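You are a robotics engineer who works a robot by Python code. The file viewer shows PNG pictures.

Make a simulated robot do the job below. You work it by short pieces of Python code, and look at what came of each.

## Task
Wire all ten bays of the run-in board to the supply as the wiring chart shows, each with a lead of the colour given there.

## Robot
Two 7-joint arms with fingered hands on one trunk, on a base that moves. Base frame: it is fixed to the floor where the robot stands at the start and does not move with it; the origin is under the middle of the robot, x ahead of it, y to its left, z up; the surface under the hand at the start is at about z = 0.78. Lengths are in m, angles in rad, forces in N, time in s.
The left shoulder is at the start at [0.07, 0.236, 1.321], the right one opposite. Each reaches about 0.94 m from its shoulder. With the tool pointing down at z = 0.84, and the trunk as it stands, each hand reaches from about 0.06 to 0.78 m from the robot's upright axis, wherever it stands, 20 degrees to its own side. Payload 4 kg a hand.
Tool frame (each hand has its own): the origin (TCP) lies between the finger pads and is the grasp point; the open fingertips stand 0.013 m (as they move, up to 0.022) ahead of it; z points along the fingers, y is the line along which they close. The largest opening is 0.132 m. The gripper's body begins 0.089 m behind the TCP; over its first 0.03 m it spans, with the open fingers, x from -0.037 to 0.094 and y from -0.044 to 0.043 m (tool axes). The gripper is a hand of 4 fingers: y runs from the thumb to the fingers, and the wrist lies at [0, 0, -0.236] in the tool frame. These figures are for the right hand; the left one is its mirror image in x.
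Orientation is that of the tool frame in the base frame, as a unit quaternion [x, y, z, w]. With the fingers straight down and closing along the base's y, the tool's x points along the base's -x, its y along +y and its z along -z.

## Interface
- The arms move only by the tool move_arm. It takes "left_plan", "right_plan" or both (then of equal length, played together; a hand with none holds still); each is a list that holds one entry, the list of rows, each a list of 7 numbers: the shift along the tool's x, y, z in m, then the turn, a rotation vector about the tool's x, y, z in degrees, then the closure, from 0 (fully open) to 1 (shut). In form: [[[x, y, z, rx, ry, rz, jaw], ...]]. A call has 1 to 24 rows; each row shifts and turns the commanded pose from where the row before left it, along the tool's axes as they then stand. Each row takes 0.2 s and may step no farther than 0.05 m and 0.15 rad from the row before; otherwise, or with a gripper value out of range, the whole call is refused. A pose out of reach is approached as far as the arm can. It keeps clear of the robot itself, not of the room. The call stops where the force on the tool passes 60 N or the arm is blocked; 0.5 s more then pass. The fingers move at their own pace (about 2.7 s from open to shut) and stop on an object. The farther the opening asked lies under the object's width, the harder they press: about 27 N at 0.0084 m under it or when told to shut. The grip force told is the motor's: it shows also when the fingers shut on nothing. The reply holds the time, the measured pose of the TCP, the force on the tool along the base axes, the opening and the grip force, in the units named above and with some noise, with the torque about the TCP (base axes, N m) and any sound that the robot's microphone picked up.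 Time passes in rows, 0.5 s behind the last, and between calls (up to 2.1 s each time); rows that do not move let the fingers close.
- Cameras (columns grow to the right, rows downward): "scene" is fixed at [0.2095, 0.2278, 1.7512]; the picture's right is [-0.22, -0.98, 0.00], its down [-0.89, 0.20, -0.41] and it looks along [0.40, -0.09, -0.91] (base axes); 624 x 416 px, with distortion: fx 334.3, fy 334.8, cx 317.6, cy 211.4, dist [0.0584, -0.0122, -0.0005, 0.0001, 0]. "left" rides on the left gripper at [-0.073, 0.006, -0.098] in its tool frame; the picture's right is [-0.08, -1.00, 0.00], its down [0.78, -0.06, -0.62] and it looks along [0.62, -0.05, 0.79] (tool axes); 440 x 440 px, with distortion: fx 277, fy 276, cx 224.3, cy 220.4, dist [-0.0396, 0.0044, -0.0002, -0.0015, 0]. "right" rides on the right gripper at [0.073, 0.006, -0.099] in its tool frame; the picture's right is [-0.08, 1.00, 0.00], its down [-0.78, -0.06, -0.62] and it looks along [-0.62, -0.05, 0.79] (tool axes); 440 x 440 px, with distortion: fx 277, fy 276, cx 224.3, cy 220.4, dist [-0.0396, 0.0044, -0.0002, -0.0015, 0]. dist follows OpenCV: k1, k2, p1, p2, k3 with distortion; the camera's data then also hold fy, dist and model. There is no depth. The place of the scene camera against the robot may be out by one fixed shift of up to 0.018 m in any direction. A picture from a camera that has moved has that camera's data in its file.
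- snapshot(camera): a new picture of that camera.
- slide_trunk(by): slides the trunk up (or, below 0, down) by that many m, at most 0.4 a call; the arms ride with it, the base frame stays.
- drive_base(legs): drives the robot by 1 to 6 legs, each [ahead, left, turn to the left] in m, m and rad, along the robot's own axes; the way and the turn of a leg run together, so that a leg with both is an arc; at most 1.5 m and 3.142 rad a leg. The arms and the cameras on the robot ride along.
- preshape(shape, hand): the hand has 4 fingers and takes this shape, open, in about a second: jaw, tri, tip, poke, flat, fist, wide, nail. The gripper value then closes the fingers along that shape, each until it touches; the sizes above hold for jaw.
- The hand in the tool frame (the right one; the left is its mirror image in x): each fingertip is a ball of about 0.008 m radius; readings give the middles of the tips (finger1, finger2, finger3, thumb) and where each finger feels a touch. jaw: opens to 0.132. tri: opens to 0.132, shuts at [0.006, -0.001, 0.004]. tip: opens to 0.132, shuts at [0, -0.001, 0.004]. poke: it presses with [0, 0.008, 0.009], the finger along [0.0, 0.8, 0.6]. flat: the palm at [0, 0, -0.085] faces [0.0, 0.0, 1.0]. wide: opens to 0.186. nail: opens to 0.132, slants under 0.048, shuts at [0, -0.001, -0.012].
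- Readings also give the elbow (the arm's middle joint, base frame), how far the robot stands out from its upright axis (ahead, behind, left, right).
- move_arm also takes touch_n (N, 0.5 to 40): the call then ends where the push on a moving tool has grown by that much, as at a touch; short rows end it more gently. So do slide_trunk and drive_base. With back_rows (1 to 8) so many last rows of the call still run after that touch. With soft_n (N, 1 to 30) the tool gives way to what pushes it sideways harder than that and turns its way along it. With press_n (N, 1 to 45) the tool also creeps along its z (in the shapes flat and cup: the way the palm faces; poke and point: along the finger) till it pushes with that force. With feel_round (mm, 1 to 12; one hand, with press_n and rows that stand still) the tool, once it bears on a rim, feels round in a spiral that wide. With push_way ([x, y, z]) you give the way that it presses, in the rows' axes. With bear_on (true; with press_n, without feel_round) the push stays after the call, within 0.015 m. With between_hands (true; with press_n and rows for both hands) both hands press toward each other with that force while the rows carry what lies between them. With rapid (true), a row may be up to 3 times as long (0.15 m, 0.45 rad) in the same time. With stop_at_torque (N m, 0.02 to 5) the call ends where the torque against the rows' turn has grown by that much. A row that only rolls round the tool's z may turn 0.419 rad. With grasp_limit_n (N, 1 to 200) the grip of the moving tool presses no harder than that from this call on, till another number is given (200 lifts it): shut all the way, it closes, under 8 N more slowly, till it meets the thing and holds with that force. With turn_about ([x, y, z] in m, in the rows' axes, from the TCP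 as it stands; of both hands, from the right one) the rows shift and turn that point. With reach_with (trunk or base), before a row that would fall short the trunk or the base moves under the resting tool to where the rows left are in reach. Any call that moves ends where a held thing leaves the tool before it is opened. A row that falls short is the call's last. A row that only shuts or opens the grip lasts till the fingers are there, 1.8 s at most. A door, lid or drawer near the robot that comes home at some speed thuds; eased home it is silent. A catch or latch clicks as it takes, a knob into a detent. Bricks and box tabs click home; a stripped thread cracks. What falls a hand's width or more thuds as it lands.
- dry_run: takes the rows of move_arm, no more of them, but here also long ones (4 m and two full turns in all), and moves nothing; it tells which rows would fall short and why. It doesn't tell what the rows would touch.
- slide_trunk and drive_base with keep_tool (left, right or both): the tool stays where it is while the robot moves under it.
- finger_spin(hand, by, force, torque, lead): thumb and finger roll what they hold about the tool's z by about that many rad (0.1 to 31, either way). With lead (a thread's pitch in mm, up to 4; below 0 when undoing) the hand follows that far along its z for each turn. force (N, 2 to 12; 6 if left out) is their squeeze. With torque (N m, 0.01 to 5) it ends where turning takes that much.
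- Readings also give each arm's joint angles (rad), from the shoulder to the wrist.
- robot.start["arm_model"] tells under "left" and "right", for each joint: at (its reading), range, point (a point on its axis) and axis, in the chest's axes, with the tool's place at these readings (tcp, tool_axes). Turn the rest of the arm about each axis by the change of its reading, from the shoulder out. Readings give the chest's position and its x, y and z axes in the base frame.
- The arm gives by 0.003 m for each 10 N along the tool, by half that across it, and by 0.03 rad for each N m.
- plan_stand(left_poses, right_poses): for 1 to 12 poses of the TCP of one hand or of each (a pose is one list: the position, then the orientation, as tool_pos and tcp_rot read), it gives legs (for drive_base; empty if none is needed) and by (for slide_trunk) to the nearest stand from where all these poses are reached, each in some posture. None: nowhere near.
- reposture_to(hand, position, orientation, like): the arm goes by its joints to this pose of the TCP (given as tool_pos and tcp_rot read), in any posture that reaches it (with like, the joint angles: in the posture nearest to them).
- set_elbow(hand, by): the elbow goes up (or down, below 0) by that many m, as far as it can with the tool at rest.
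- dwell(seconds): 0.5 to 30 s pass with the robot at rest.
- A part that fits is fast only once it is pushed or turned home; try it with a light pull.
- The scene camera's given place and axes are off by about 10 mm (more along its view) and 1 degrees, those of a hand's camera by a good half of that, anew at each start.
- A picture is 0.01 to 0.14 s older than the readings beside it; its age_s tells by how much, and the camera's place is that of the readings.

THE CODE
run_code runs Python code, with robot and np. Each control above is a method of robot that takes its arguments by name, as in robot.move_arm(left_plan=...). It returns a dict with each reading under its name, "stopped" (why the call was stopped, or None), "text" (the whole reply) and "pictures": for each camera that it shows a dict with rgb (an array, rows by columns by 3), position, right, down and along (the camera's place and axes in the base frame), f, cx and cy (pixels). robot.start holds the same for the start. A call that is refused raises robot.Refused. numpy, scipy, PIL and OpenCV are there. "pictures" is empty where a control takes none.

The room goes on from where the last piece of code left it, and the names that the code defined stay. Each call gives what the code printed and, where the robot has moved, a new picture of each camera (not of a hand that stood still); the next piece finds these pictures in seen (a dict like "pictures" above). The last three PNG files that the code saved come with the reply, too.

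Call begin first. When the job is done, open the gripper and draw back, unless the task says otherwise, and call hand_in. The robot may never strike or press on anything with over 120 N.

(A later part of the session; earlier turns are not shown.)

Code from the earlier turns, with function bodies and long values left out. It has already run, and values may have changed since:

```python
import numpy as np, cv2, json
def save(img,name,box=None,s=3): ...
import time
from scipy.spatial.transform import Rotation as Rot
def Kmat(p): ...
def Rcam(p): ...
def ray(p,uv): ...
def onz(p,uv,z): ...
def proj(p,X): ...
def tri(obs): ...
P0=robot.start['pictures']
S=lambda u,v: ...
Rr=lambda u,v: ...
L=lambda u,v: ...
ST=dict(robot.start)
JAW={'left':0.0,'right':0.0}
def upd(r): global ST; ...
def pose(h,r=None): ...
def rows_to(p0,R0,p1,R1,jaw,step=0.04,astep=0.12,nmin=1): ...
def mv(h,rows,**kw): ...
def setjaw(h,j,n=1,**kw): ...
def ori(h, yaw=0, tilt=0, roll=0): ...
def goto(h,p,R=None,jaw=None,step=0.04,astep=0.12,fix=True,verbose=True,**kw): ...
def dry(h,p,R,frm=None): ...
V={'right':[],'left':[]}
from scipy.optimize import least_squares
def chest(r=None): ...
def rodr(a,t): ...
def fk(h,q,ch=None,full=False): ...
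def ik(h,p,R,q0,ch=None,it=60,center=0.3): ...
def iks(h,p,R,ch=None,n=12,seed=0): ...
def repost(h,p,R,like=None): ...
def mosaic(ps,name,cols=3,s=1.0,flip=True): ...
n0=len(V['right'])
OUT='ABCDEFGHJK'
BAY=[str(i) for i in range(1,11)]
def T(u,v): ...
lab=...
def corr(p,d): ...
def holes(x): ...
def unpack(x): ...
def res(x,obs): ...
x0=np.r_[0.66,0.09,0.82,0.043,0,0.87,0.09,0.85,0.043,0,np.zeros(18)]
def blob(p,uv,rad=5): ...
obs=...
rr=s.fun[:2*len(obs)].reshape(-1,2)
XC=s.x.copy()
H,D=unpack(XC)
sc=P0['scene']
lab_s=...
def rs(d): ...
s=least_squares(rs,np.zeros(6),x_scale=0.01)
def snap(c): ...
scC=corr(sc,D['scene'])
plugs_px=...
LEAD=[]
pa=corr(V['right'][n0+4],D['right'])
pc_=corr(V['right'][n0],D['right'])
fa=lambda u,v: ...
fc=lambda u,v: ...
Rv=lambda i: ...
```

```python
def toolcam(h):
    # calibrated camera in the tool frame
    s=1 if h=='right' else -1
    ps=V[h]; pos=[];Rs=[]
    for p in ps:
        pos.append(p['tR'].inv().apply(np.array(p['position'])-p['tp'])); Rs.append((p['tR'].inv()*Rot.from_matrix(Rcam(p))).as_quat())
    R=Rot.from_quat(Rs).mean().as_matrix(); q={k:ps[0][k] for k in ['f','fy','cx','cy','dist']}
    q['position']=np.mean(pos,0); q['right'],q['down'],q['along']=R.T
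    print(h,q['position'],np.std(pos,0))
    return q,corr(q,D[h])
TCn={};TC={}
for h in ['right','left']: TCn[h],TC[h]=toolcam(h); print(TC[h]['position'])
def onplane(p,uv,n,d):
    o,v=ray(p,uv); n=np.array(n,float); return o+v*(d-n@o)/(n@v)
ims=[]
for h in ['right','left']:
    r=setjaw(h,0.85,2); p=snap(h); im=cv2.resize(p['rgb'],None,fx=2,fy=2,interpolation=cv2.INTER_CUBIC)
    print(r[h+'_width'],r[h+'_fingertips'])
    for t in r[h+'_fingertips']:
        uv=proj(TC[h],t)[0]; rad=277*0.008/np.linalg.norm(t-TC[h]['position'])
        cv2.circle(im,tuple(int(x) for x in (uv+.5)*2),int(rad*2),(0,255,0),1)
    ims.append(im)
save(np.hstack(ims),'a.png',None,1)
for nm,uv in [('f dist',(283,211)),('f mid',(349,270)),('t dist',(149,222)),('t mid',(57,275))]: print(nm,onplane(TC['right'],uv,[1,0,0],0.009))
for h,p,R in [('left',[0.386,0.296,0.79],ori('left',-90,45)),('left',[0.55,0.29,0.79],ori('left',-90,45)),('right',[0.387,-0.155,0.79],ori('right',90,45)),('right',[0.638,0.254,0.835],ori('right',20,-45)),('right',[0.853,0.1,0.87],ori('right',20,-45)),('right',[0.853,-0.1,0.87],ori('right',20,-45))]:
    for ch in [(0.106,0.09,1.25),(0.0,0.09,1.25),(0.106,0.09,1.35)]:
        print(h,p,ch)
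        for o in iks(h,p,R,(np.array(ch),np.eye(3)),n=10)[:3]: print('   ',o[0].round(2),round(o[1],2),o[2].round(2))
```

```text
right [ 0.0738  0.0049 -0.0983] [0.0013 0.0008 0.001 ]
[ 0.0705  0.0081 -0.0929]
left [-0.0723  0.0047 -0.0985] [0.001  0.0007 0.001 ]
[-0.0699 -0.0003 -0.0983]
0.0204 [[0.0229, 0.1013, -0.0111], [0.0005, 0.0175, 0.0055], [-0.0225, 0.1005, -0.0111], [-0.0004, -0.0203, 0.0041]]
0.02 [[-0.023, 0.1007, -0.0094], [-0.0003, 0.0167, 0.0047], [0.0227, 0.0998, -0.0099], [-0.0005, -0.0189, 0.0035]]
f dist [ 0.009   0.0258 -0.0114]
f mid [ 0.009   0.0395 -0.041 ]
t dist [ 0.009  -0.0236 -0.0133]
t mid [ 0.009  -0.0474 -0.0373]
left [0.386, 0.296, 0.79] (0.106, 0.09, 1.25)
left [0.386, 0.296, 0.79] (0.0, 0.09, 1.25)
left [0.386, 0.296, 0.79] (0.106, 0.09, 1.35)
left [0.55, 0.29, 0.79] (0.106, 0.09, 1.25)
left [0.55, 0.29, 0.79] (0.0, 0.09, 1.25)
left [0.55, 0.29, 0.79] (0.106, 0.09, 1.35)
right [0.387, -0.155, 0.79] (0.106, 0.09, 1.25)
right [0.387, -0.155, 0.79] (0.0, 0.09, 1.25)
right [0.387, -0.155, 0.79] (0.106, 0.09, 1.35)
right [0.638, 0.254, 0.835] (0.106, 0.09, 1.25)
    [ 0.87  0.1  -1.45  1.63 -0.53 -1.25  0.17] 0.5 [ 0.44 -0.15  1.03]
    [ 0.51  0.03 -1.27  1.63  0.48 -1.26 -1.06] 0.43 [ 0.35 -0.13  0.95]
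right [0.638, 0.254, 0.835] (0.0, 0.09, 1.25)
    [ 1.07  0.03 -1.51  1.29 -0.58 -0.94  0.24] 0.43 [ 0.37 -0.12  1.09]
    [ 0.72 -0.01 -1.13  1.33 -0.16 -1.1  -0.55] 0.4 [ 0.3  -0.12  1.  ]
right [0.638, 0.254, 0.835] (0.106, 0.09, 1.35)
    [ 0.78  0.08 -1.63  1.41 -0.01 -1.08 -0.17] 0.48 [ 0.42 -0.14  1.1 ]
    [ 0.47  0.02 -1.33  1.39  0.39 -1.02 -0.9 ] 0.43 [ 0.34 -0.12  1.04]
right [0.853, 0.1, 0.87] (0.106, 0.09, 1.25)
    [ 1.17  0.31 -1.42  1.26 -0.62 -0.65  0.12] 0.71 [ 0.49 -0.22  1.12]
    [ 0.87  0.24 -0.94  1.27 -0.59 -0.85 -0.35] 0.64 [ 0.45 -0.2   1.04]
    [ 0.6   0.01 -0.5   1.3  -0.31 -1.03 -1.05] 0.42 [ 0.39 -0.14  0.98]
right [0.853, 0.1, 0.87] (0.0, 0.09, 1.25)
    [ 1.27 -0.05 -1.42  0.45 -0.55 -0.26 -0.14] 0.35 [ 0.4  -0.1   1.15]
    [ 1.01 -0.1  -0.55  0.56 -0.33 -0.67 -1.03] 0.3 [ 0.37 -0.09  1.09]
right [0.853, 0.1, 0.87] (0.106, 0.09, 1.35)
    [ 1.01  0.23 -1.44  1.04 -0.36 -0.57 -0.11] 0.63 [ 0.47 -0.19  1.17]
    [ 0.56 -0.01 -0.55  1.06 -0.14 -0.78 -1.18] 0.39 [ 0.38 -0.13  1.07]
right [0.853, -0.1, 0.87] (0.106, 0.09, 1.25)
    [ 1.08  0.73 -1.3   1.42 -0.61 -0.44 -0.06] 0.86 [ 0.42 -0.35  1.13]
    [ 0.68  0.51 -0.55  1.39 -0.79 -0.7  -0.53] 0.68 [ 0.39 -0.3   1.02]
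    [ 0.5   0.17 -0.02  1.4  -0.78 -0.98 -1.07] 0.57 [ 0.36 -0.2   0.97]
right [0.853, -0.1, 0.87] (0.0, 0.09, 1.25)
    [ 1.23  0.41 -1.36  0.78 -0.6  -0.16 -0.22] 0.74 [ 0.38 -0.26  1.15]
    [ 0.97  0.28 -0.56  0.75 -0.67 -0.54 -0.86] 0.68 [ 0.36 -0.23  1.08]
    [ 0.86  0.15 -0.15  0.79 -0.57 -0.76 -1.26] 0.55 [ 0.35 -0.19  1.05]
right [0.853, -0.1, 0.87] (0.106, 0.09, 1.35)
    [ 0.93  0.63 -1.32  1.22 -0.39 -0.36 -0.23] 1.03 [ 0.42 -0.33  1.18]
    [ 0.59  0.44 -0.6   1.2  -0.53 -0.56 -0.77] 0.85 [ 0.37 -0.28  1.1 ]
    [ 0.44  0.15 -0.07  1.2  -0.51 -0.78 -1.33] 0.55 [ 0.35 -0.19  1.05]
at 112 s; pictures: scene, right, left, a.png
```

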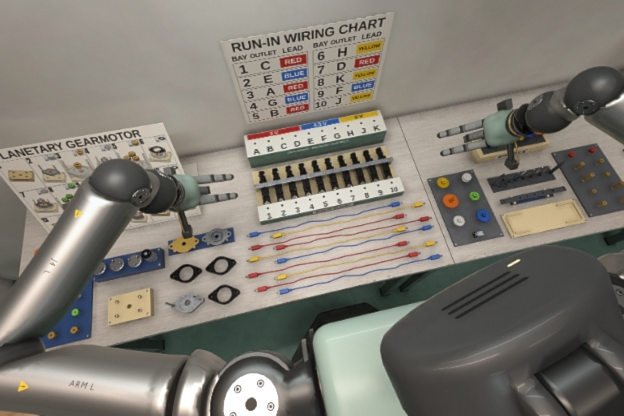

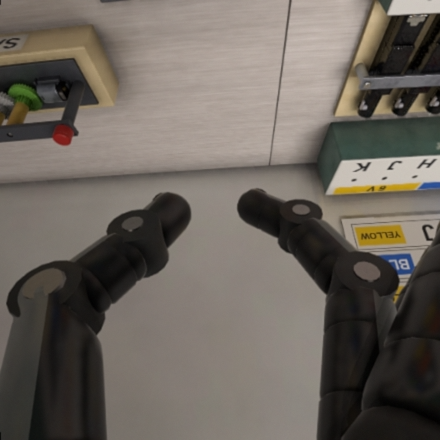

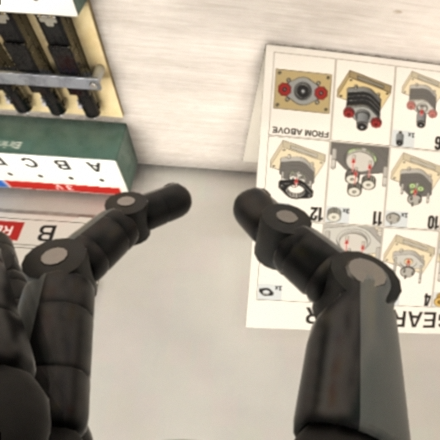

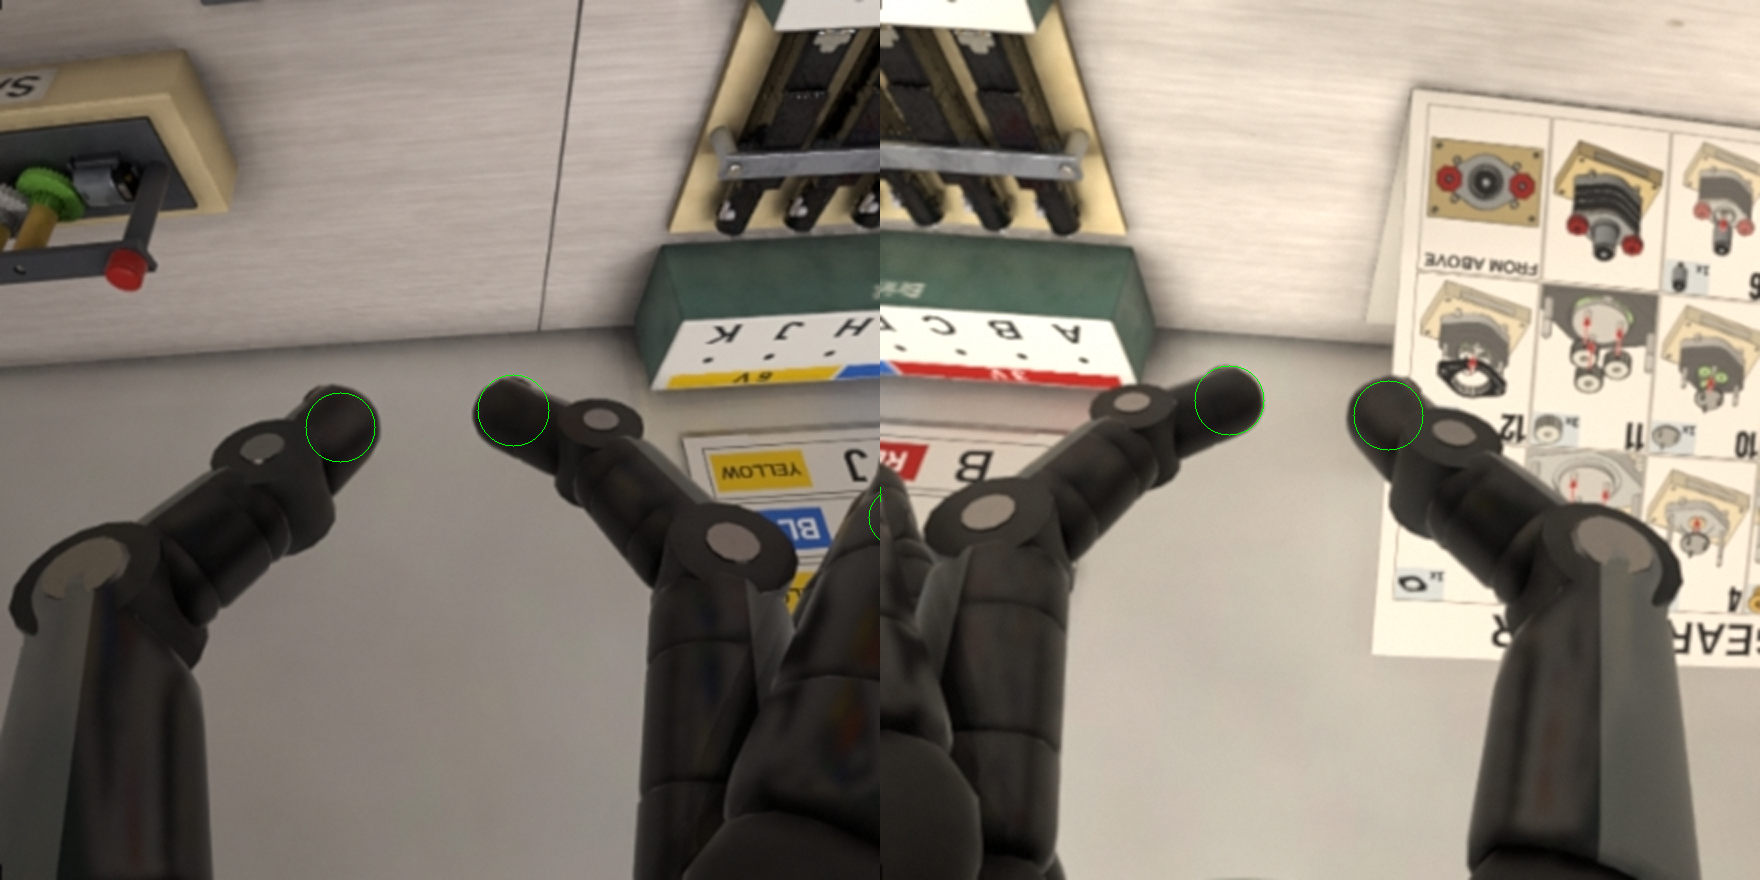

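```python
t=time.time()
def best(h,p,R,ch,n=6):
    o=iks(h,p,R,ch,n=n); return o[0] if o else None
for yaw,tilt,nm in [(90,45,'outward'),(90,35,'outward35'),(-90,45,'inward')]:
    print(nm)
    for dz in [0.36,0.5,0.62]:
        print(' chest above',dz)
        for dx in [0.2,0.3,0.4,0.5]:
            row=[]
            for dy in [-0.8,-0.65,-0.5,-0.35,-0.2,0,0.2]:
                o=best('right',[dx,dy,0],ori('right',yaw,tilt),(np.array([0,0,dz]),np.eye(3)),n=4)
                row.append('  -  ' if o is None else '%.2f '%o[1])
            print('   ',dx,''.join(row))
print(time.time()-t)
```

```text
outward
 chest above 0.36
    0.2 0.64 0.20   -    -    -    -    -  
    0.3 0.54 0.24   -    -    -    -    -  
    0.4 0.56 0.18   -    -    -    -    -  
    0.5 0.67 0.22   -    -    -    -    -  
 chest above 0.5
    0.2 0.55 0.45 0.14   -    -    -    -  
    0.3 0.70 0.27   -    -    -    -    -  
    0.4 0.76 0.32 0.07   -    -    -    -  
    0.5 0.61 0.36 0.21   -    -    -    -  
 chest above 0.62
    0.2 0.57 0.38 0.32 0.10   -    -    -  
    0.3 0.67 0.48 0.08 0.07   -    -    -  
    0.4 0.51 0.55 0.17 0.07   -    -    -  
    0.5   -  0.49 0.30 0.10 0.16   -    -  
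outward35
 chest above 0.36
    0.2 0.52 0.26   -    -    -    -    -  
    0.3 0.53 0.20 0.03   -    -    -    -  
    0.4 0.47 0.15 0.04   -    -    -    -  
    0.5 0.56 0.20   -    -    -    -    -  
 chest above 0.5
    0.2 0.88 0.55 0.04   -    -    -    -  
    0.3 0.76 0.43 0.16   -    -    -    -  
    0.4 0.86 0.57 0.21   -    -    -    -  
    0.5 0.55 0.50 0.27   -    -    -    -  
 chest above 0.62
    0.2 0.79 0.75 0.37 0.15   -    -    -  
    0.3 0.72 0.48 0.30 0.09   -    -    -  
    0.4 0.48 0.57 0.26 0.18   -    -    -  
    0.5   -  0.61 0.38 0.21 0.03   -    -  
inward
 chest above 0.36
    0.2   -  0.55 0.52   -    -    -  0.07 
    0.3   -  0.18 0.70 0.46 0.18 0.12 0.24 
    0.4   -    -  0.32 0.44 0.45 0.41 0.22 
    0.5   -    -  0.17 0.36   -  0.41 0.36 
 chest above 0.5
    0.2   -  0.47 0.94 0.60 0.35 0.31 0.52 
    0.3   -  0.15 0.42 0.77 0.53 0.48 0.53 
    0.4   -    -  0.50 0.69 0.74 0.51 0.50 
    0.5   -    -  0.31 0.55 0.53 0.48 0.43 
 chest above 0.62
    0.2   -    -  0.87 0.99 0.75 0.71 0.56 
    0.3   -    -  0.74 0.94 0.89 0.63 0.45 
    0.4   -    -  0.15 0.84 0.74 0.62 0.42 
    0.5   -    -    -  0.45 0.64 0.60 0.23 
44.32298994064331
at 112 s; pictures: none, as the robot has not moved
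```

```python
def CH(x,y,hd,z): return (np.array([x+0.006,y,z]),Rot.from_euler('z',hd,degrees=True).as_matrix())
def follow(h,poses,q,ch,n=8):
    out=[];p0,R0=fk(h,q,ch);R0=Rot.from_matrix(R0)
    for p,R in poses:
        mm=9;me=0
        for s in np.linspace(0,1,n+1)[1:]:
            q,e,mg=ik(h,p0+(np.array(p)-p0)*s,R0*Rot.from_rotvec((R0.inv()*R).as_rotvec()*s),q,ch,it=25,center=0.1); mm=min(mm,mg);me=max(me,e)
        out.append((q.round(2),round(mm,2),round(me,3),fk(h,q,ch,True)[2][3].round(2))); p0,R0=np.array(p),R
    return out
for st in [(0.1,0.5,0,1.33),(0.1,0.42,0,1.36),(0.05,0.42,-25,1.33),(0.05,0.35,-40,1.33)]:
    ch=CH(*st); print(st)
    for p in [[0.387,-0.155,0.79],[0.533,-0.094,0.79]]:
        sol=iks('right',p,ori('right',90,45),ch,n=10)
        for o in sol[:2]: print('  ',p,o[0].round(2),round(o[1],2),o[2].round(2))
    if sol:
        for o in follow('right',[([0.5,-0.05,0.95],ori('right',90,45)),([0.6,0.1,0.93],ori('right',10,-45)),([0.638,0.25,0.835],ori('right',10,-45)),([0.853,-0.1,0.87],ori('right',10,-45))],sol[0][0],ch): print('      ',o)
```

```text
(0.1, 0.5, 0, 1.33)
   [0.387, -0.155, 0.79] [-0.41  1.15 -0.21  1.7  -0.85 -1.25 -1.73] 0.62 [ 0.14 -0.05  1.18]
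   [0.387, -0.155, 0.79] [-0.05  1.29 -0.69  1.68 -0.98 -1.14 -1.41] 0.48 [ 0.19 -0.06  1.21]
   [0.533, -0.094, 0.79] [ 0.17  0.85 -0.4   1.42 -1.01 -1.46 -1.87] 0.46 [0.24 0.01 1.1 ]
   [0.533, -0.094, 0.79] [ 0.26 -0.09  0.53  1.38  1.15 -0.6   1.45] 0.31 [0.29 0.28 1.  ]
       (array([-0.09,  0.45,  0.32,  2.02, -0.84, -1.98, -2.64]), np.float64(0.03), np.float64(0.003), array([0.18, 0.1 , 1.02]))
       (array([ 1.12, -0.37,  2.09,  2.06, -1.17, -1.74, -2.56]), np.float64(0.03), np.float64(0.103), array([0.47, 0.36, 1.17]))
       (array([-0.24,  0.13,  0.12,  1.94, -0.46, -0.87, -1.28]), np.float64(0.03), np.float64(0.234), array([0.12, 0.21, 0.99]))
       (array([ 0.99,  0.47,  1.19,  0.25, -0.  , -0.87, -2.92]), np.float64(0.08), np.float64(0.005), array([0.43, 0.08, 1.18]))
(0.1, 0.42, 0, 1.36)
   [0.387, -0.155, 0.79] [-0.31  0.98 -0.32  1.75 -0.84 -1.45 -1.74] 0.56 [ 0.14 -0.1   1.16]
   [0.387, -0.155, 0.79] [-0.29  0.09  0.21  1.69  1.19 -0.88  1.83] 0.27 [0.1  0.15 1.02]
   [0.533, -0.094, 0.79] [ 0.16  0.71 -0.47  1.45 -0.88 -1.6  -1.9 ] 0.41 [ 0.24 -0.03  1.1 ]
   [0.533, -0.094, 0.79] [ 0.19 -0.16  0.36  1.36  1.24 -0.55  1.58] 0.22 [0.27 0.23 1.03]
       (array([-0.1 ,  0.54, -0.02,  2.06, -0.56, -1.98, -2.55]), np.float64(0.03), np.float64(0.043), array([0.17, 0.01, 1.06]))
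       (array([ 1.14, -0.37,  2.23,  2.22, -1.07, -1.54, -2.68]), np.float64(0.03), np.float64(0.273), array([0.47, 0.29, 1.21]))
       (array([-0.21,  0.24, -0.27,  1.87, -0.03, -0.83, -1.33]), np.float64(0.03), np.float64(0.364), array([0.13, 0.11, 1.02]))
       (array([ 0.78,  0.59, -0.11,  0.43, -0.73, -0.26, -1.33]), np.float64(0.4), np.float64(0.0), array([ 0.4 , -0.01,  1.18]))
(0.05, 0.42, -25, 1.33)
   [0.387, -0.155, 0.79] [ 0.52  0.63 -0.91  1.43 -0.97 -1.53 -1.93] 0.47 [ 0.09 -0.06  1.08]
   [0.387, -0.155, 0.79] [ 0.41  0.49 -1.06  1.36  1.25 -1.48  2.37] 0.21 [ 0.08 -0.01  1.04]
   [0.533, -0.094, 0.79] [ 0.91  0.2  -1.24  0.79 -0.98 -1.33 -1.82] 0.48 [0.25 0.02 1.13]
   [0.533, -0.094, 0.79] [ 0.62 -0.05 -0.77  0.69  1.13 -1.15  2.29] 0.33 [0.23 0.12 1.06]
       (array([ 0.56,  0.26, -0.61,  1.57, -0.67, -1.98, -2.53]), np.float64(0.03), np.float64(0.033), array([0.17, 0.03, 1.06]))
       (array([ 0.2 , -0.23,  0.14,  1.73, -0.83, -1.2 , -1.47]), np.float64(0.03), np.float64(0.015), array([0.14, 0.2 , 1.  ]))
       (array([ 0.38,  0.14, -0.83,  1.47, -0.23, -0.84, -1.01]), np.float64(0.34), np.float64(0.0), array([0.14, 0.09, 1.02]))
       (array([ 1.05, -0.14,  0.77,  0.37,  0.  , -0.79, -2.65]), np.float64(0.03), np.float64(0.105), array([0.31, 0.07, 1.18]))
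(0.05, 0.35, -40, 1.33)
   [0.387, -0.155, 0.79] [ 0.69  0.27 -1.17  1.27 -0.95 -1.6  -1.94] 0.41 [ 0.09 -0.07  1.08]
   [0.387, -0.155, 0.79] [ 0.6   0.18 -1.42  1.17  1.26 -1.54  2.42] 0.2 [ 0.09 -0.03  1.05]
   [0.533, -0.094, 0.79] [ 0.83 -0.2  -1.3   0.61 -0.16 -1.42 -2.62] 0.21 [0.21 0.04 1.11]
   [0.533, -0.094, 0.79] [ 0.75 -0.37 -1.14  0.37  0.66 -1.24  2.86] 0.03 [0.22 0.1  1.11]
       (array([ 0.72, -0.08, -0.9 ,  1.31, -0.7 , -1.98, -2.41]), np.float64(0.03), np.float64(0.021), array([0.17, 0.01, 1.08]))
       (array([ 0.31, -0.15, -0.47,  1.56, -0.6 , -1.08, -1.3 ]), np.float64(0.04), np.float64(0.0), array([0.1 , 0.09, 1.01]))
       (array([ 0.6 , -0.14, -1.26,  1.17, -0.21, -0.76, -0.82]), np.float64(0.26), np.float64(0.0), array([0.16, 0.06, 1.06]))
       (array([ 1.03, -0.37,  0.54,  0.36,  0.  , -0.73, -2.51]), np.float64(0.03), np.float64(0.17), array([0.25, 0.02, 1.18]))
at 112 s; pictures: none, as the robot has not moved
```

```python
def base(): return np.array(ST['robot x, y, heading'],float)
def drive_to(x,y,hd=0,**kw):
    b=base(); d=Rot.from_euler('z',-b[2]).apply([x-b[0],y-b[1],0])
    r=upd(robot.drive_base(legs=[[float(d[0]),float(d[1]),float(np.radians(hd)-b[2])]],**kw)); print('base',r['robot x, y, heading'],r['stopped']); return r
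def trunk_to(z,**kw):
    d=z-ST['chest position'][2]
    if abs(d)>0.01: r=upd(robot.slide_trunk(by=float(d),**kw)); print('chest',r['chest position'],r['stopped'])
def jpath(h,q1,q0=None,n=None,ch=None):
    q0=np.array(ST[h+'_joint angles'] if q0 is None else q0); n=n or int(np.ceil(np.abs(q1-q0).max()/0.15))
    out=[]
    for s in np.linspace(0,1,n+1)[1:]:
        p,R=fk(h,q0+(q1-q0)*s,ch); out.append((p,Rot.from_matrix(R)))
    return out
def rows_path(h,poses,jaw=None,step=0.04,astep=0.13):
    p0,R0=pose(h); j=JAW[h] if jaw is None else jaw; rows=[]
    for p,R in poses:
        rows+=rows_to(p0,R0,np.array(p,float),R,j,step,astep); p0,R0=np.array(p,float),R
    return rows
trunk_to(1.33)
drive_to(0.10,0.50)
Rp=ori('right',90,45)
pp=np.array([0.387,-0.12,0.87])
q1,e,mg=ik('right',pp,Rp,[-0.2,1.1,-0.5,1.7,-0.9,-1.3,-1.6],center=0.1); print(q1,e,mg)
print(ST['right_joint angles'])
path=jpath('right',q1,n=10)
for p,R in path: print(p,R.apply([0,0,1]).round(2),R.apply([1,0,0]).round(2))
print(robot.dry_run(right_plan=[rows_path('right',path,step=0.3,astep=0.8)])['text'])
```

```text
chest [0.1029, 0.0916, 1.332] None
base [0.0995, 0.497, 0.006] None
[-0.5292  0.6574  0.4272  1.9944 -1.0163 -1.6012 -2.1968] 6.162251818708251e-16 0.4058816349212193
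[1.487, 1.318, -1.271, 2.138, -1.459, -0.22, 0.787]
[0.6475 0.1468 1.0905] [ 0.51  0.01 -0.86] [-0.82 -0.3  -0.49]
[0.6704 0.1666 1.0784] [ 0.57  0.02 -0.82] [-0.69 -0.53 -0.5 ]
[0.6865 0.1779 1.0636] [ 0.63  0.02 -0.78] [-0.55 -0.7  -0.46]
[0.6948 0.1761 1.0446] [ 0.67 -0.01 -0.75] [-0.43 -0.82 -0.38]
[0.693  0.1581 1.0198] [ 0.68 -0.08 -0.73] [-0.37 -0.9  -0.25]
[0.6772 0.123  0.9883] [ 0.66 -0.18 -0.73] [-0.34 -0.94 -0.07]
[0.6424 0.0726 0.9513] [ 0.59 -0.31 -0.75] [-0.33 -0.94  0.14]
[0.5835 0.011  0.9135] [ 0.45 -0.46 -0.77] [-0.29 -0.89  0.36]
[ 0.4979 -0.0556  0.883 ] [ 0.25 -0.6  -0.76] [-0.18 -0.8   0.57]
[ 0.387 -0.12   0.87 ] [ 0.   -0.71 -0.71] [-0.   -0.71  0.71]
every row is in reach
right fingertips at the last pose, as now bent (base frame): [[0.286, -0.127, 0.895], [0.369, -0.122, 0.867], [0.286, -0.094, 0.862], [0.407, -0.121, 0.868]]
at 116 s; pictures: scene, right, left
```

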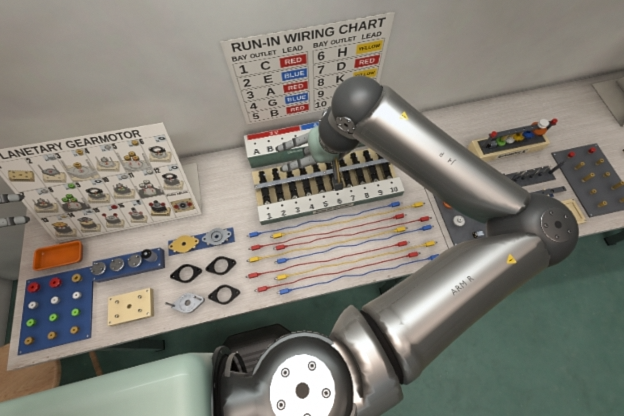

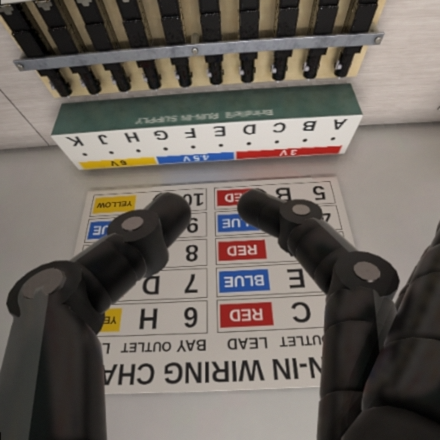

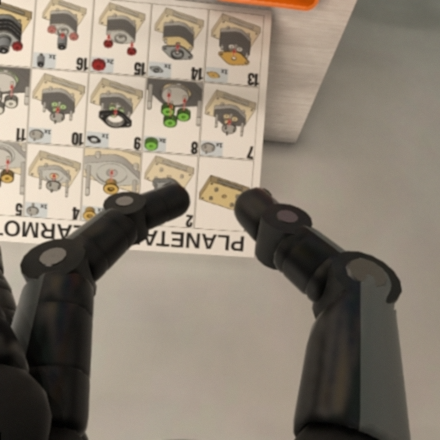

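```python
def play(h,rows,**kw):
    for i in range(0,len(rows),24):
        r=mv(h,rows[i:i+24],**kw)
        if r['stopped']: print('STOPPED',r['stopped']); break
    return r
def info(h): print(h,ST[h+'_tool_pos'],'q',ST[h+'_joint angles'],'el',ST[h+'_elbow'],'F',ST[h+'_wrist_force'],'w',ST[h+'_width'],'grip',ST[h+'_finger_force'])
goto('left',[0.55,0.85,1.08],ori('left',0,-35))
r=play('right',rows_path('right',path)); info('right')
goto('right',pp,Rp)
print(r['text'])
```

```text
left at [0.5514 0.8502 1.0792] err 0.0016 0.002 q [1.414, 1.553, -1.353, 2.498, -1.22, -0.438, 0.855] F [0.5, 0.5, 0.0]
right [0.3873, -0.1221, 0.8694] q [1.047, 1.382, -1.813, 1.927, -1.454, -0.988, -0.742] el [0.2517, -0.0712, 1.2805] F [-0.6, -0.5, 0.5] w 0.0197 grip 0.0
right at [ 0.3846 -0.1194  0.8683] err 0.0030 0.004 q [1.157, 1.374, -1.937, 1.939, -1.452, -0.974, -0.714] F [0.4, -0.3, 0.4]
time_s: 125.4
left_tool_pos: [0.5507, 0.8502, 1.0788]
left_tcp_rot: [0.953, 0.0, 0.301, 0.0]
left_wrist_force: [-0.5, -0.8, -0.4]
left_ft_torque: [-0.02, -0.01, 0.01]
left_width: 0.0203
left_finger_force: 0.0
left_shape: tip
left_fingertips: [[-0.0226, 0.102, -0.0122], [0.0006, 0.018, 0.0048], [0.023, 0.102, -0.0124], [-0.0005, -0.0189, 0.0035]]
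left_joint angles: [1.433, 1.552, -1.382, 2.494, -1.213, -0.443, 0.852]
left_elbow: [0.1993, 1.0807, 1.3348]
right_tool_pos: [0.3873, -0.1221, 0.8694]
right_tcp_rot: [-0.653, 0.654, -0.27, -0.27]
right_wrist_force: [-0.6, -0.5, 0.5]
right_ft_torque: [0.01, -0.01, 0.02]
right_width: 0.0197
right_finger_force: 0.0
right_shape: tip
right_fingertips: [[0.0234, 0.1014, -0.0107], [0.0005, 0.0175, 0.0055], [-0.023, 0.1007, -0.0104], [-0.0004, -0.0203, 0.0041]]
right_joint angles: [1.047, 1.382, -1.813, 1.927, -1.454, -0.988, -0.742]
right_elbow: [0.2517, -0.0712, 1.2805]
right joints allow a turn about the tool's z of: [3.665, -2.269]
trunk travel left (down, up): [-0.812, 0.128]
robot x, y, heading: [0.0994, 0.4973, 0.006]
stands out: [0.48, 0.288, 0.652, 0.642]
chest position: [0.1007, 0.4948, 1.3345]
chest axes: [[1.0, 0.009, -0.0019], [-0.009, 1.0, 0.0004], [0.0019, -0.0004, 1.0]]
at 126 s; pictures: scene, right, left
```

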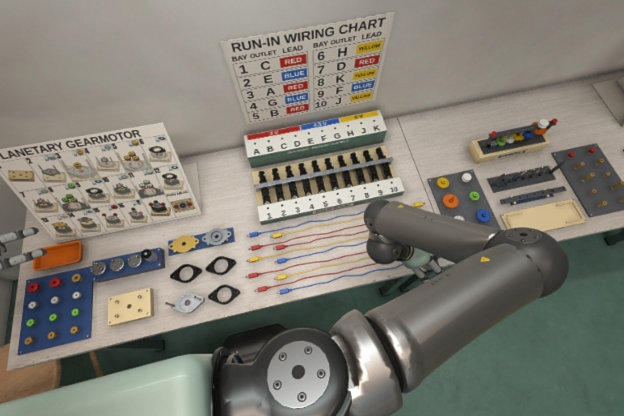

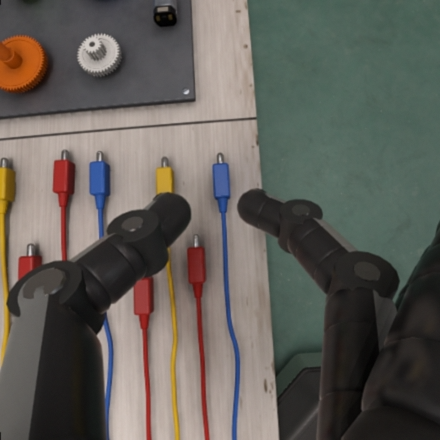

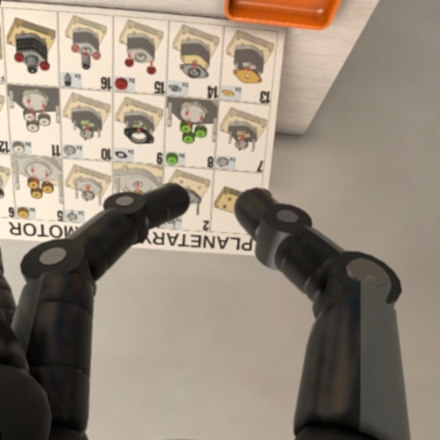

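```python
r=upd(robot.set_elbow(hand='right',by=-0.13)); info('right')
ZT=0.781
def cmask(rgb,col):
    hsv=cv2.cvtColor(rgb,cv2.COLOR_RGB2HSV).astype(int); Hh,Ss,Vv=hsv[...,0],hsv[...,1],hsv[...,2]
    if col=='blue': return (Hh>98)&(Hh<125)&(Ss>105)&(Vv>45)
    if col=='red': return ((Hh<8)|(Hh>170))&(Ss>120)&(Vv>50)
    return (Hh>16)&(Hh<34)&(Ss>135)&(Vv>70)
def ortho(p,c,z,half=0.04,res=0.00025):
    n=int(2*half/res); g=(np.arange(n)-(n-1)/2)*res
    X=np.stack([c[0]-g[:,None]+0*g[None,:],c[1]-g[None,:]+0*g[:,None],np.full((n,n),z)],-1)
    uv=proj(p,X.reshape(-1,3)).reshape(n,n,2).astype(np.float32)
    return cv2.remap(p['rgb'],uv[...,0],uv[...,1],cv2.INTER_CUBIC),X
def findplug(p,c,col,half=0.04,z=None,show=None):
    z=z or ZT+0.006; res=0.00025
    im,X=ortho(p,c,z,half,res); m=cmask(im,col).astype(np.uint8)
    m=cv2.morphologyEx(m,cv2.MORPH_CLOSE,np.ones((5,5)))
    k=cv2.getStructuringElement(cv2.MORPH_ELLIPSE,(39,39)); o=cv2.morphologyEx(m,cv2.MORPH_OPEN,k,borderValue=0)
    n,l,st,ce=cv2.connectedComponentsWithStats(o)
    if n<2:
        if show: save(im,show,None,2)
        return None
    i=1+np.argmin(np.linalg.norm(ce[1:]-im.shape[0]/2,axis=1)); P=X[l==i][:,:2]; c0=P.mean(0)
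    w,v=np.linalg.eigh(np.cov(P.T)); a=v[:,1]; b=np.array([-a[1],a[0]])
    Q=X[m>0][:,:2]-c0; s,t=Q@a,Q@b
    if ((s>0.015)&(s<0.024)&(abs(t)<0.005)).sum()>((s<-0.015)&(s>-0.024)&(abs(t)<0.005)).sum(): a=-a;b=-b;s=-s;t=-t
    front=np.percentile(s[(abs(t)<0.004)&(abs(s)<0.02)],99.5); mid=(s>front-0.02)&(s<front-0.004)&(abs(t)<0.011)
    wid=mid.sum()*res*res/0.016
    ctr=c0+a*(front-0.013)+b*t[mid].mean()
    if show:
        px=lambda q:(int((c[1]-q[1])/res+im.shape[0]/2),int((c[0]-q[0])/res+im.shape[0]/2))
        im=im.copy(); cv2.polylines(im,[np.array([px(ctr+a*i*0.013+b*j*0.006) for i,j in [(1,1),(1,-1),(-1,-1),(-1,1)]])],True,(0,255,0),1); cv2.line(im,px(ctr),px(ctr+a*0.023),(0,255,0),1); save(im,show,None,2)
    return np.r_[ctr,z],np.r_[a,0],wid
p=snap('right'); f=findplug(p,LEAD[9][2],'blue',show='a.png'); print(f)
pA=p
goto('right',[0.387,-0.15,0.83],ori('right',90,45)); upd(robot.dwell(seconds=0.5))
p=snap('right'); f=findplug(p,LEAD[9][2],'blue',show='b.png'); print(f)
```

```text
right [0.3845, -0.1194, 0.8684] q [1.157, 1.374, -1.937, 1.939, -1.452, -0.974, -0.714] el [0.2571, -0.0737, 1.2829] F [-0.3, 0.7, -0.3] w 0.0197 grip 0.1
(array([ 0.385 , -0.1551,  0.787 ]), array([-0.0023, -1.    ,  0.    ]), np.float64(0.0114296875))
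right at [ 0.3861 -0.1517  0.8308] err 0.0021 0.004 q [1.093, 1.382, -1.967, 1.799, -1.14, -0.977, -0.984] F [-0.9, 0.2, 0.3]
(array([ 0.386 , -0.1556,  0.787 ]), array([ 0.0012, -1.    ,  0.    ]), np.float64(0.01098828125))
at 129 s; pictures: scene, right, a.png, b.png
```

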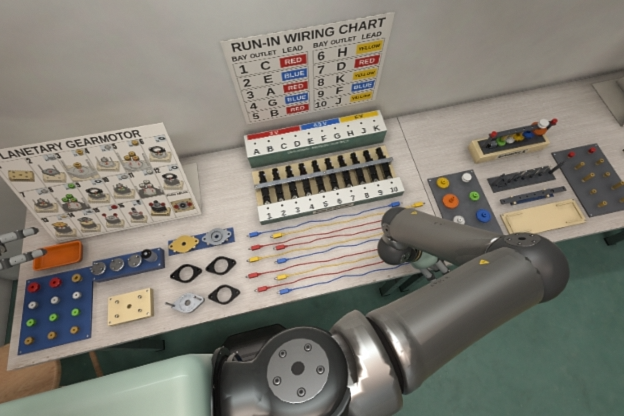

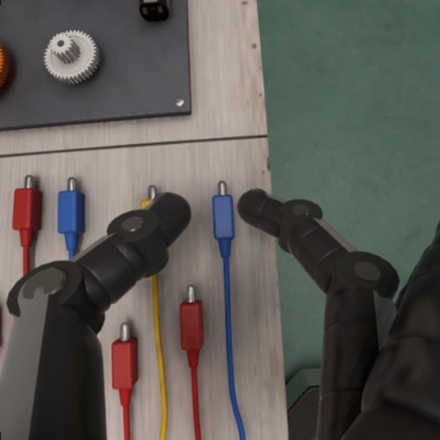

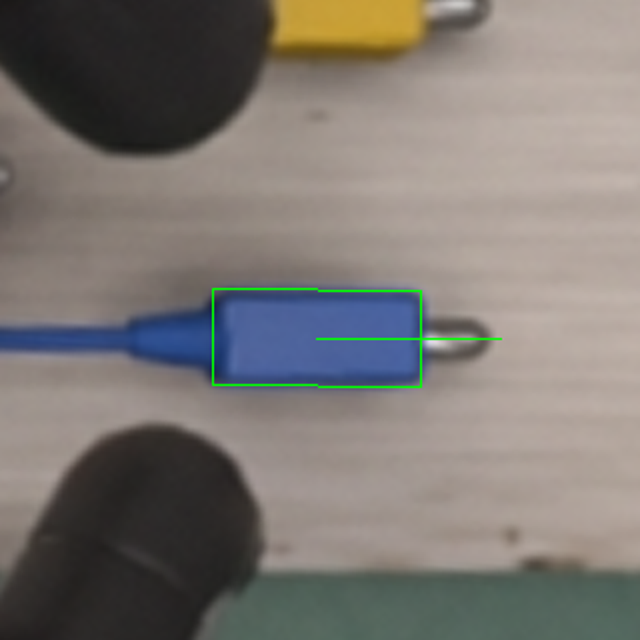

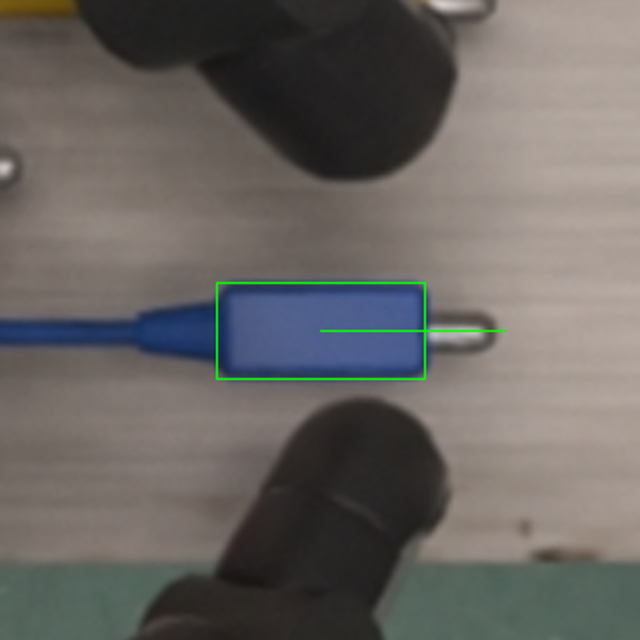

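```python
PIN=np.array([0,-0.0012,0.0045])
def pick_ori(h,a,tilt=45,roll=2.5):
    yaw=np.degrees(np.arctan2(-a[1],-a[0]))
    R=ori(h,yaw,tilt); yv=R.apply([0,1,0]); ax=np.cross(yv,[0,0,1]); ax/=np.linalg.norm(ax)
    return Rot.from_rotvec(ax*np.radians(roll))*R
def down(h,d,touch,step=0.004,jaw=None,**kw):
    p0,R0=pose(h); n=int(np.ceil(abs(d)/step)); j=JAW[h] if jaw is None else jaw
    row=[float(x) for x in R0.inv().apply([0,0,-d/n])]+[0,0,0,j]
    if touch: kw['touch_n']=touch
    return mv(h,[row]*n,**kw)
def tips(h):
    p,R=pose(h); return p+R.apply(np.array(ST[h+'_fingertips'])[:,:3])
c,a,w=f
Rk=pick_ori('right',a,45,1.0); g=c-a*0.003
goto('right',np.r_[g[:2],0.805]-Rk.apply(PIN),Rk); upd(robot.dwell(seconds=0.5))
p=snap('right'); f2=findplug(p,c,'blue',show='a.png'); print(f2, tips('right'))
r=down('right',0.022,2.5,step=0.002); print(r['text']); print(tips('right'))
p=snap('right'); save(p['rgb'],'b.png',(140,130,300,290),5)
```

```text
right at [ 0.3849 -0.1498  0.8082] err 0.0004 0.007 q [1.075, 1.312, -2.012, 1.726, -1.101, -0.953, -0.984] F [0.0, -1.4, -0.1]
(array([ 0.3852, -0.1568,  0.787 ]), array([-0.0217, -0.9998,  0.    ]), np.float64(0.0116875)) [[ 0.2841 -0.1592  0.8348]
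 [ 0.3672 -0.1541  0.8051]
 [ 0.2838 -0.1265  0.8018]
 [ 0.405  -0.1523  0.8045]]
time_s: 133.0
left_tool_pos: [0.5507, 0.8502, 1.0787]
left_tcp_rot: [0.953, 0.001, 0.301, 0.0]
left_wrist_force: [-0.4, -0.1, 0.1]
left_ft_torque: [-0.02, -0.02, 0.03]
left_width: 0.0203
left_finger_force: 0.0
left_shape: tip
left_fingertips: [[-0.0226, 0.102, -0.0122], [0.0006, 0.018, 0.0048], [0.023, 0.102, -0.0124], [-0.0005, -0.0189, 0.0035]]
left_joint angles: [1.433, 1.552, -1.381, 2.496, -1.213, -0.443, 0.852]
left_elbow: [0.1999, 1.0802, 1.3326]
right_tool_pos: [0.3849, -0.1502, 0.795]
right_tcp_rot: [0.657, -0.65, 0.263, 0.278]
right_wrist_force: [0.2, -0.2, -0.4]
right_ft_torque: [0.03, 0.02, 0.02]
right_width: 0.0196
right_finger_force: 0.1
right_shape: tip
right_fingertips: [[0.0234, 0.1014, -0.0107], [0.0005, 0.0175, 0.0055], [-0.023, 0.1007, -0.0104], [-0.0001, -0.0182, 0.004]]
right_joint angles: [1.047, 1.283, -2.021, 1.688, -1.058, -0.948, -0.995]
right_elbow: [0.2751, -0.0624, 1.2568]
right joints allow a turn about the tool's z of: [4.189, -2.094]
trunk travel left (down, up): [-0.814, 0.126]
robot x, y, heading: [0.0994, 0.4973, 0.006]
stands out: [0.48, 0.288, 0.652, 0.671]
chest position: [0.1005, 0.4957, 1.3346]
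chest axes: [[1.0, 0.009, -0.002], [-0.009, 1.0, 0.0004], [0.002, -0.0004, 1.0]]
stopped in row 9 (right hand): the force on the tool changed by as much as was asked; the commanded pose now lies on the row's line, as far along as the tool got
[[ 0.2841 -0.1593  0.8215]
 [ 0.3673 -0.1545  0.7919]
 [ 0.284  -0.1267  0.7885]
 [ 0.403  -0.1529  0.7917]]
at 133 s; pictures: scene, right, a.png, b.png
```

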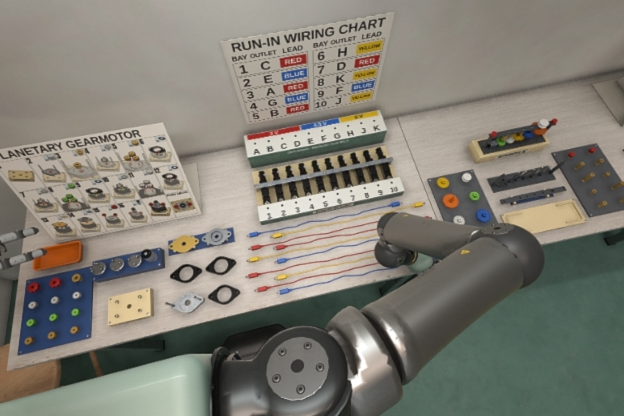

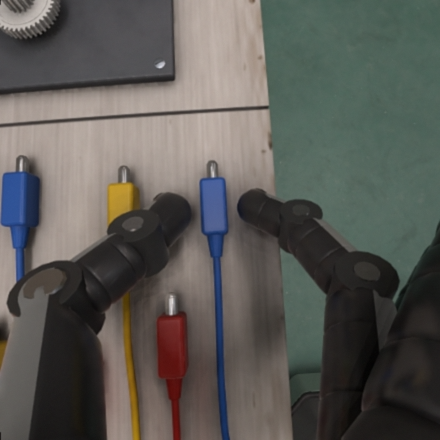

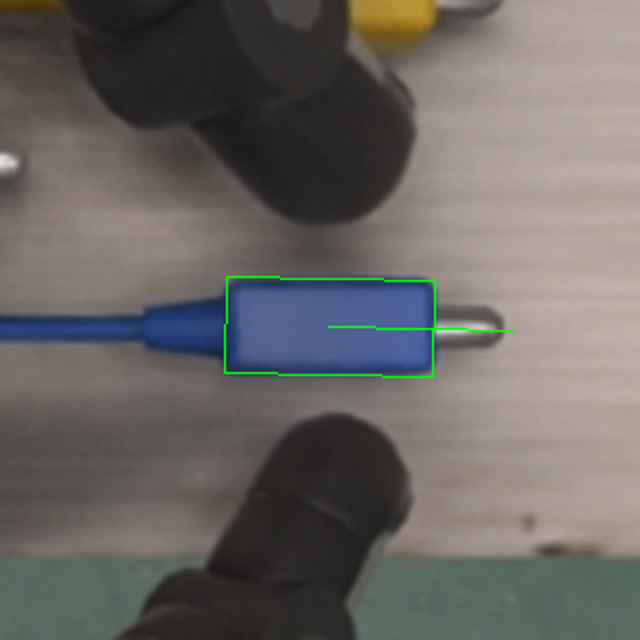

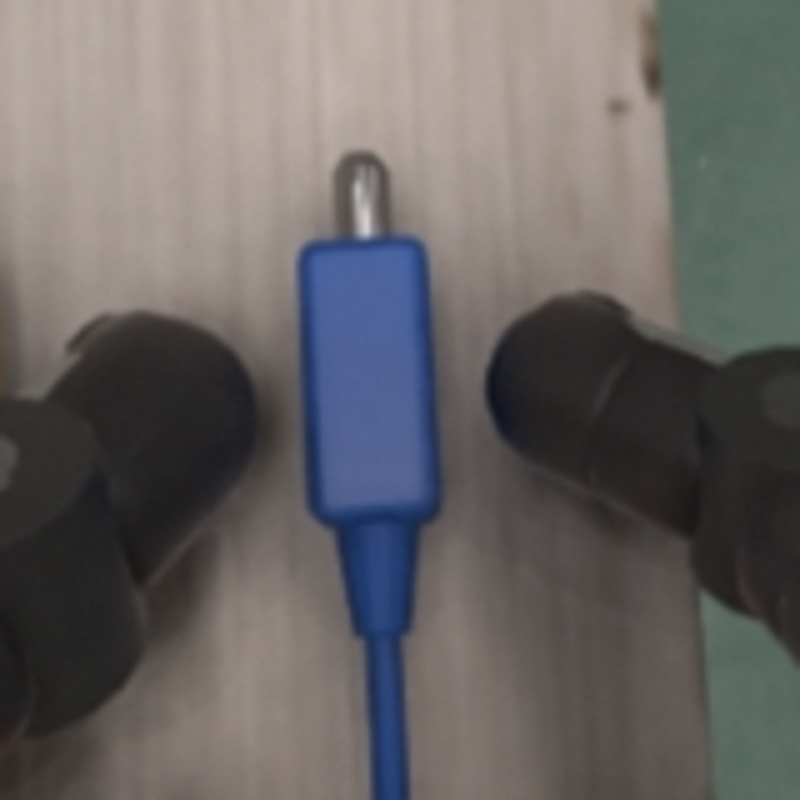

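```python
def still(h,n=4,**kw):
    r=setjaw(h,JAW[h],n,**kw); return np.array(r.get(h+'_mean force',r[h+'_wrist_force']))
ZT=0.782
print(still('right'))
down('right',0.0012,None); print(still('right'),tips('right'))
r=setjaw('right',1.0,3,grasp_limit_n=10); print(r['text']); print(tips('right'))
p=snap('right'); save(p['rgb'],'b.png',(140,130,300,290),5)
```

```text
[-0.15 -0.17 -0.12]
[ 0.28 -0.56  2.16] [[ 0.2841 -0.1591  0.8214]
 [ 0.3673 -0.1543  0.7917]
 [ 0.284  -0.1266  0.7882]
 [ 0.4041 -0.153   0.7917]]
time_s: 136.8
left_tool_pos: [0.5506, 0.8505, 1.0787]
left_tcp_rot: [0.953, 0.001, 0.301, 0.0]
left_wrist_force: [-0.7, -0.1, -0.1]
left_mean force: [-0.02, -0.18, -0.13]
left_ft_torque: [0.02, -0.02, 0.0]
left_width: 0.0203
left_finger_force: 0.1
left_shape: tip
left_fingertips: [[-0.0226, 0.102, -0.0122], [0.0006, 0.018, 0.0048], [0.023, 0.102, -0.0124], [-0.0005, -0.0189, 0.0035]]
left_joint angles: [1.433, 1.552, -1.381, 2.496, -1.213, -0.443, 0.852]
left_elbow: [0.1991, 1.079, 1.3364]
right_tool_pos: [0.3849, -0.1499, 0.7945]
right_tcp_rot: [0.657, -0.649, 0.263, 0.278]
right_wrist_force: [0.2, -0.1, 2.8]
right_mean force: [0.79, -0.06, 2.6]
right_ft_torque: [-0.03, -0.03, -0.01]
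right_width: 0.008
right_finger_force: 4.9
right_shape: tip
right_fingertips: [[0.0227, 0.0915, -0.0019], [-0.0007, 0.0112, 0.0045], [-0.0221, 0.0908, -0.0022], [0.0008, -0.0132, 0.003]]
right_touch: [-, [-0.0002, 0.0063, 0.005], -, [-0.002, -0.0083, 0.0073]]
right_joint angles: [1.045, 1.281, -2.021, 1.686, -1.054, -0.949, -0.995]
right_elbow: [0.2751, -0.0624, 1.2568]
right joints allow a turn about the tool's z of: [4.189, -2.094]
trunk travel left (down, up): [-0.814, 0.126]
robot x, y, heading: [0.0994, 0.4973, 0.006]
stands out: [0.48, 0.288, 0.652, 0.676]
chest position: [0.1004, 0.4961, 1.3346]
chest axes: [[1.0, 0.0089, -0.0019], [-0.0089, 1.0, 0.0001], [0.0019, -0.0001, 1.0]]
[[ 0.2939 -0.1648  0.8141]
 [ 0.3736 -0.1526  0.7911]
 [ 0.2937 -0.1329  0.7826]
 [ 0.3981 -0.1526  0.7926]]
at 137 s; pictures: scene, right, b.png
```

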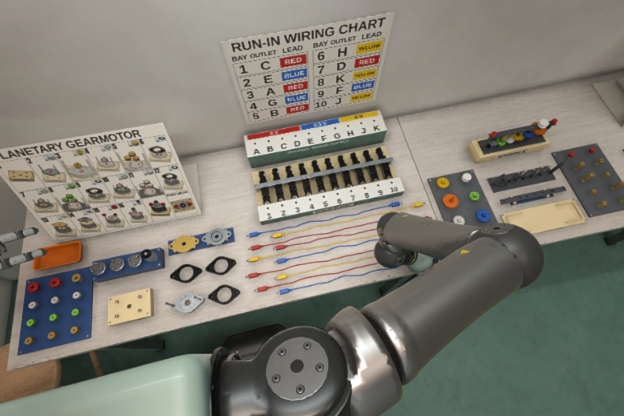

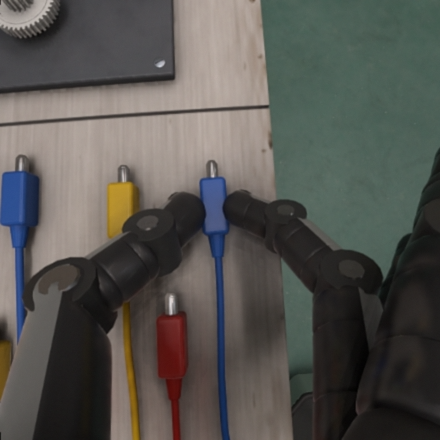

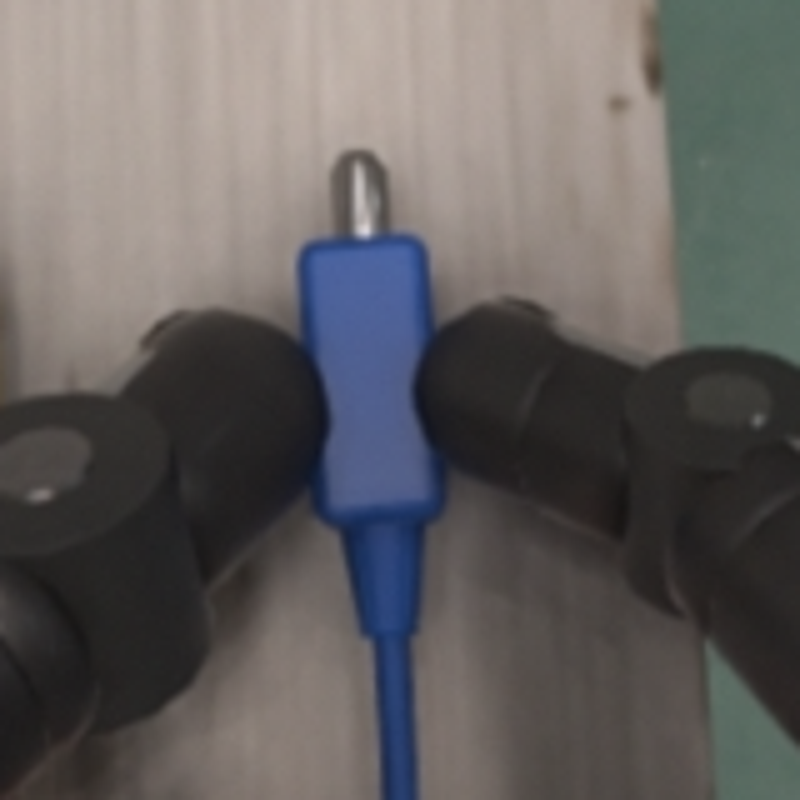

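```python
r=upd(robot.dwell(seconds=1.5)); print(r['right_fingertips'],r['right_finger_force'],r['right_width'],r.get('right_touch'))
r=down('right',-0.04,None,step=0.008); print(r['stopped'],r['right_fingertips'],r['right_finger_force'],r['right_width'],r.get('right_touch'))
p=snap('right'); save(p['rgb'],'b.png',(140,130,300,290),5)
```

```text
[[0.0234, 0.0775, 0.0046], [-0.0002, 0.0111, 0.0045], [-0.0229, 0.0779, 0.0043], [0.0008, -0.0132, 0.003]] 10.0 0.0076 [None, [0.0, 0.0059, 0.0049], None, [-0.0008, -0.0076, 0.0056]]
None [[0.0231, 0.0831, 0.0016], [-0.0003, 0.0115, 0.0054], [-0.0228, 0.0824, 0.0012], [0.0001, -0.0144, 0.0039]] 4.2 0.0088 [None, [0.0003, 0.0067, 0.0049], None, [0.0, -0.0066, 0.0041]]
at 140 s; pictures: scene, right, b.png
```

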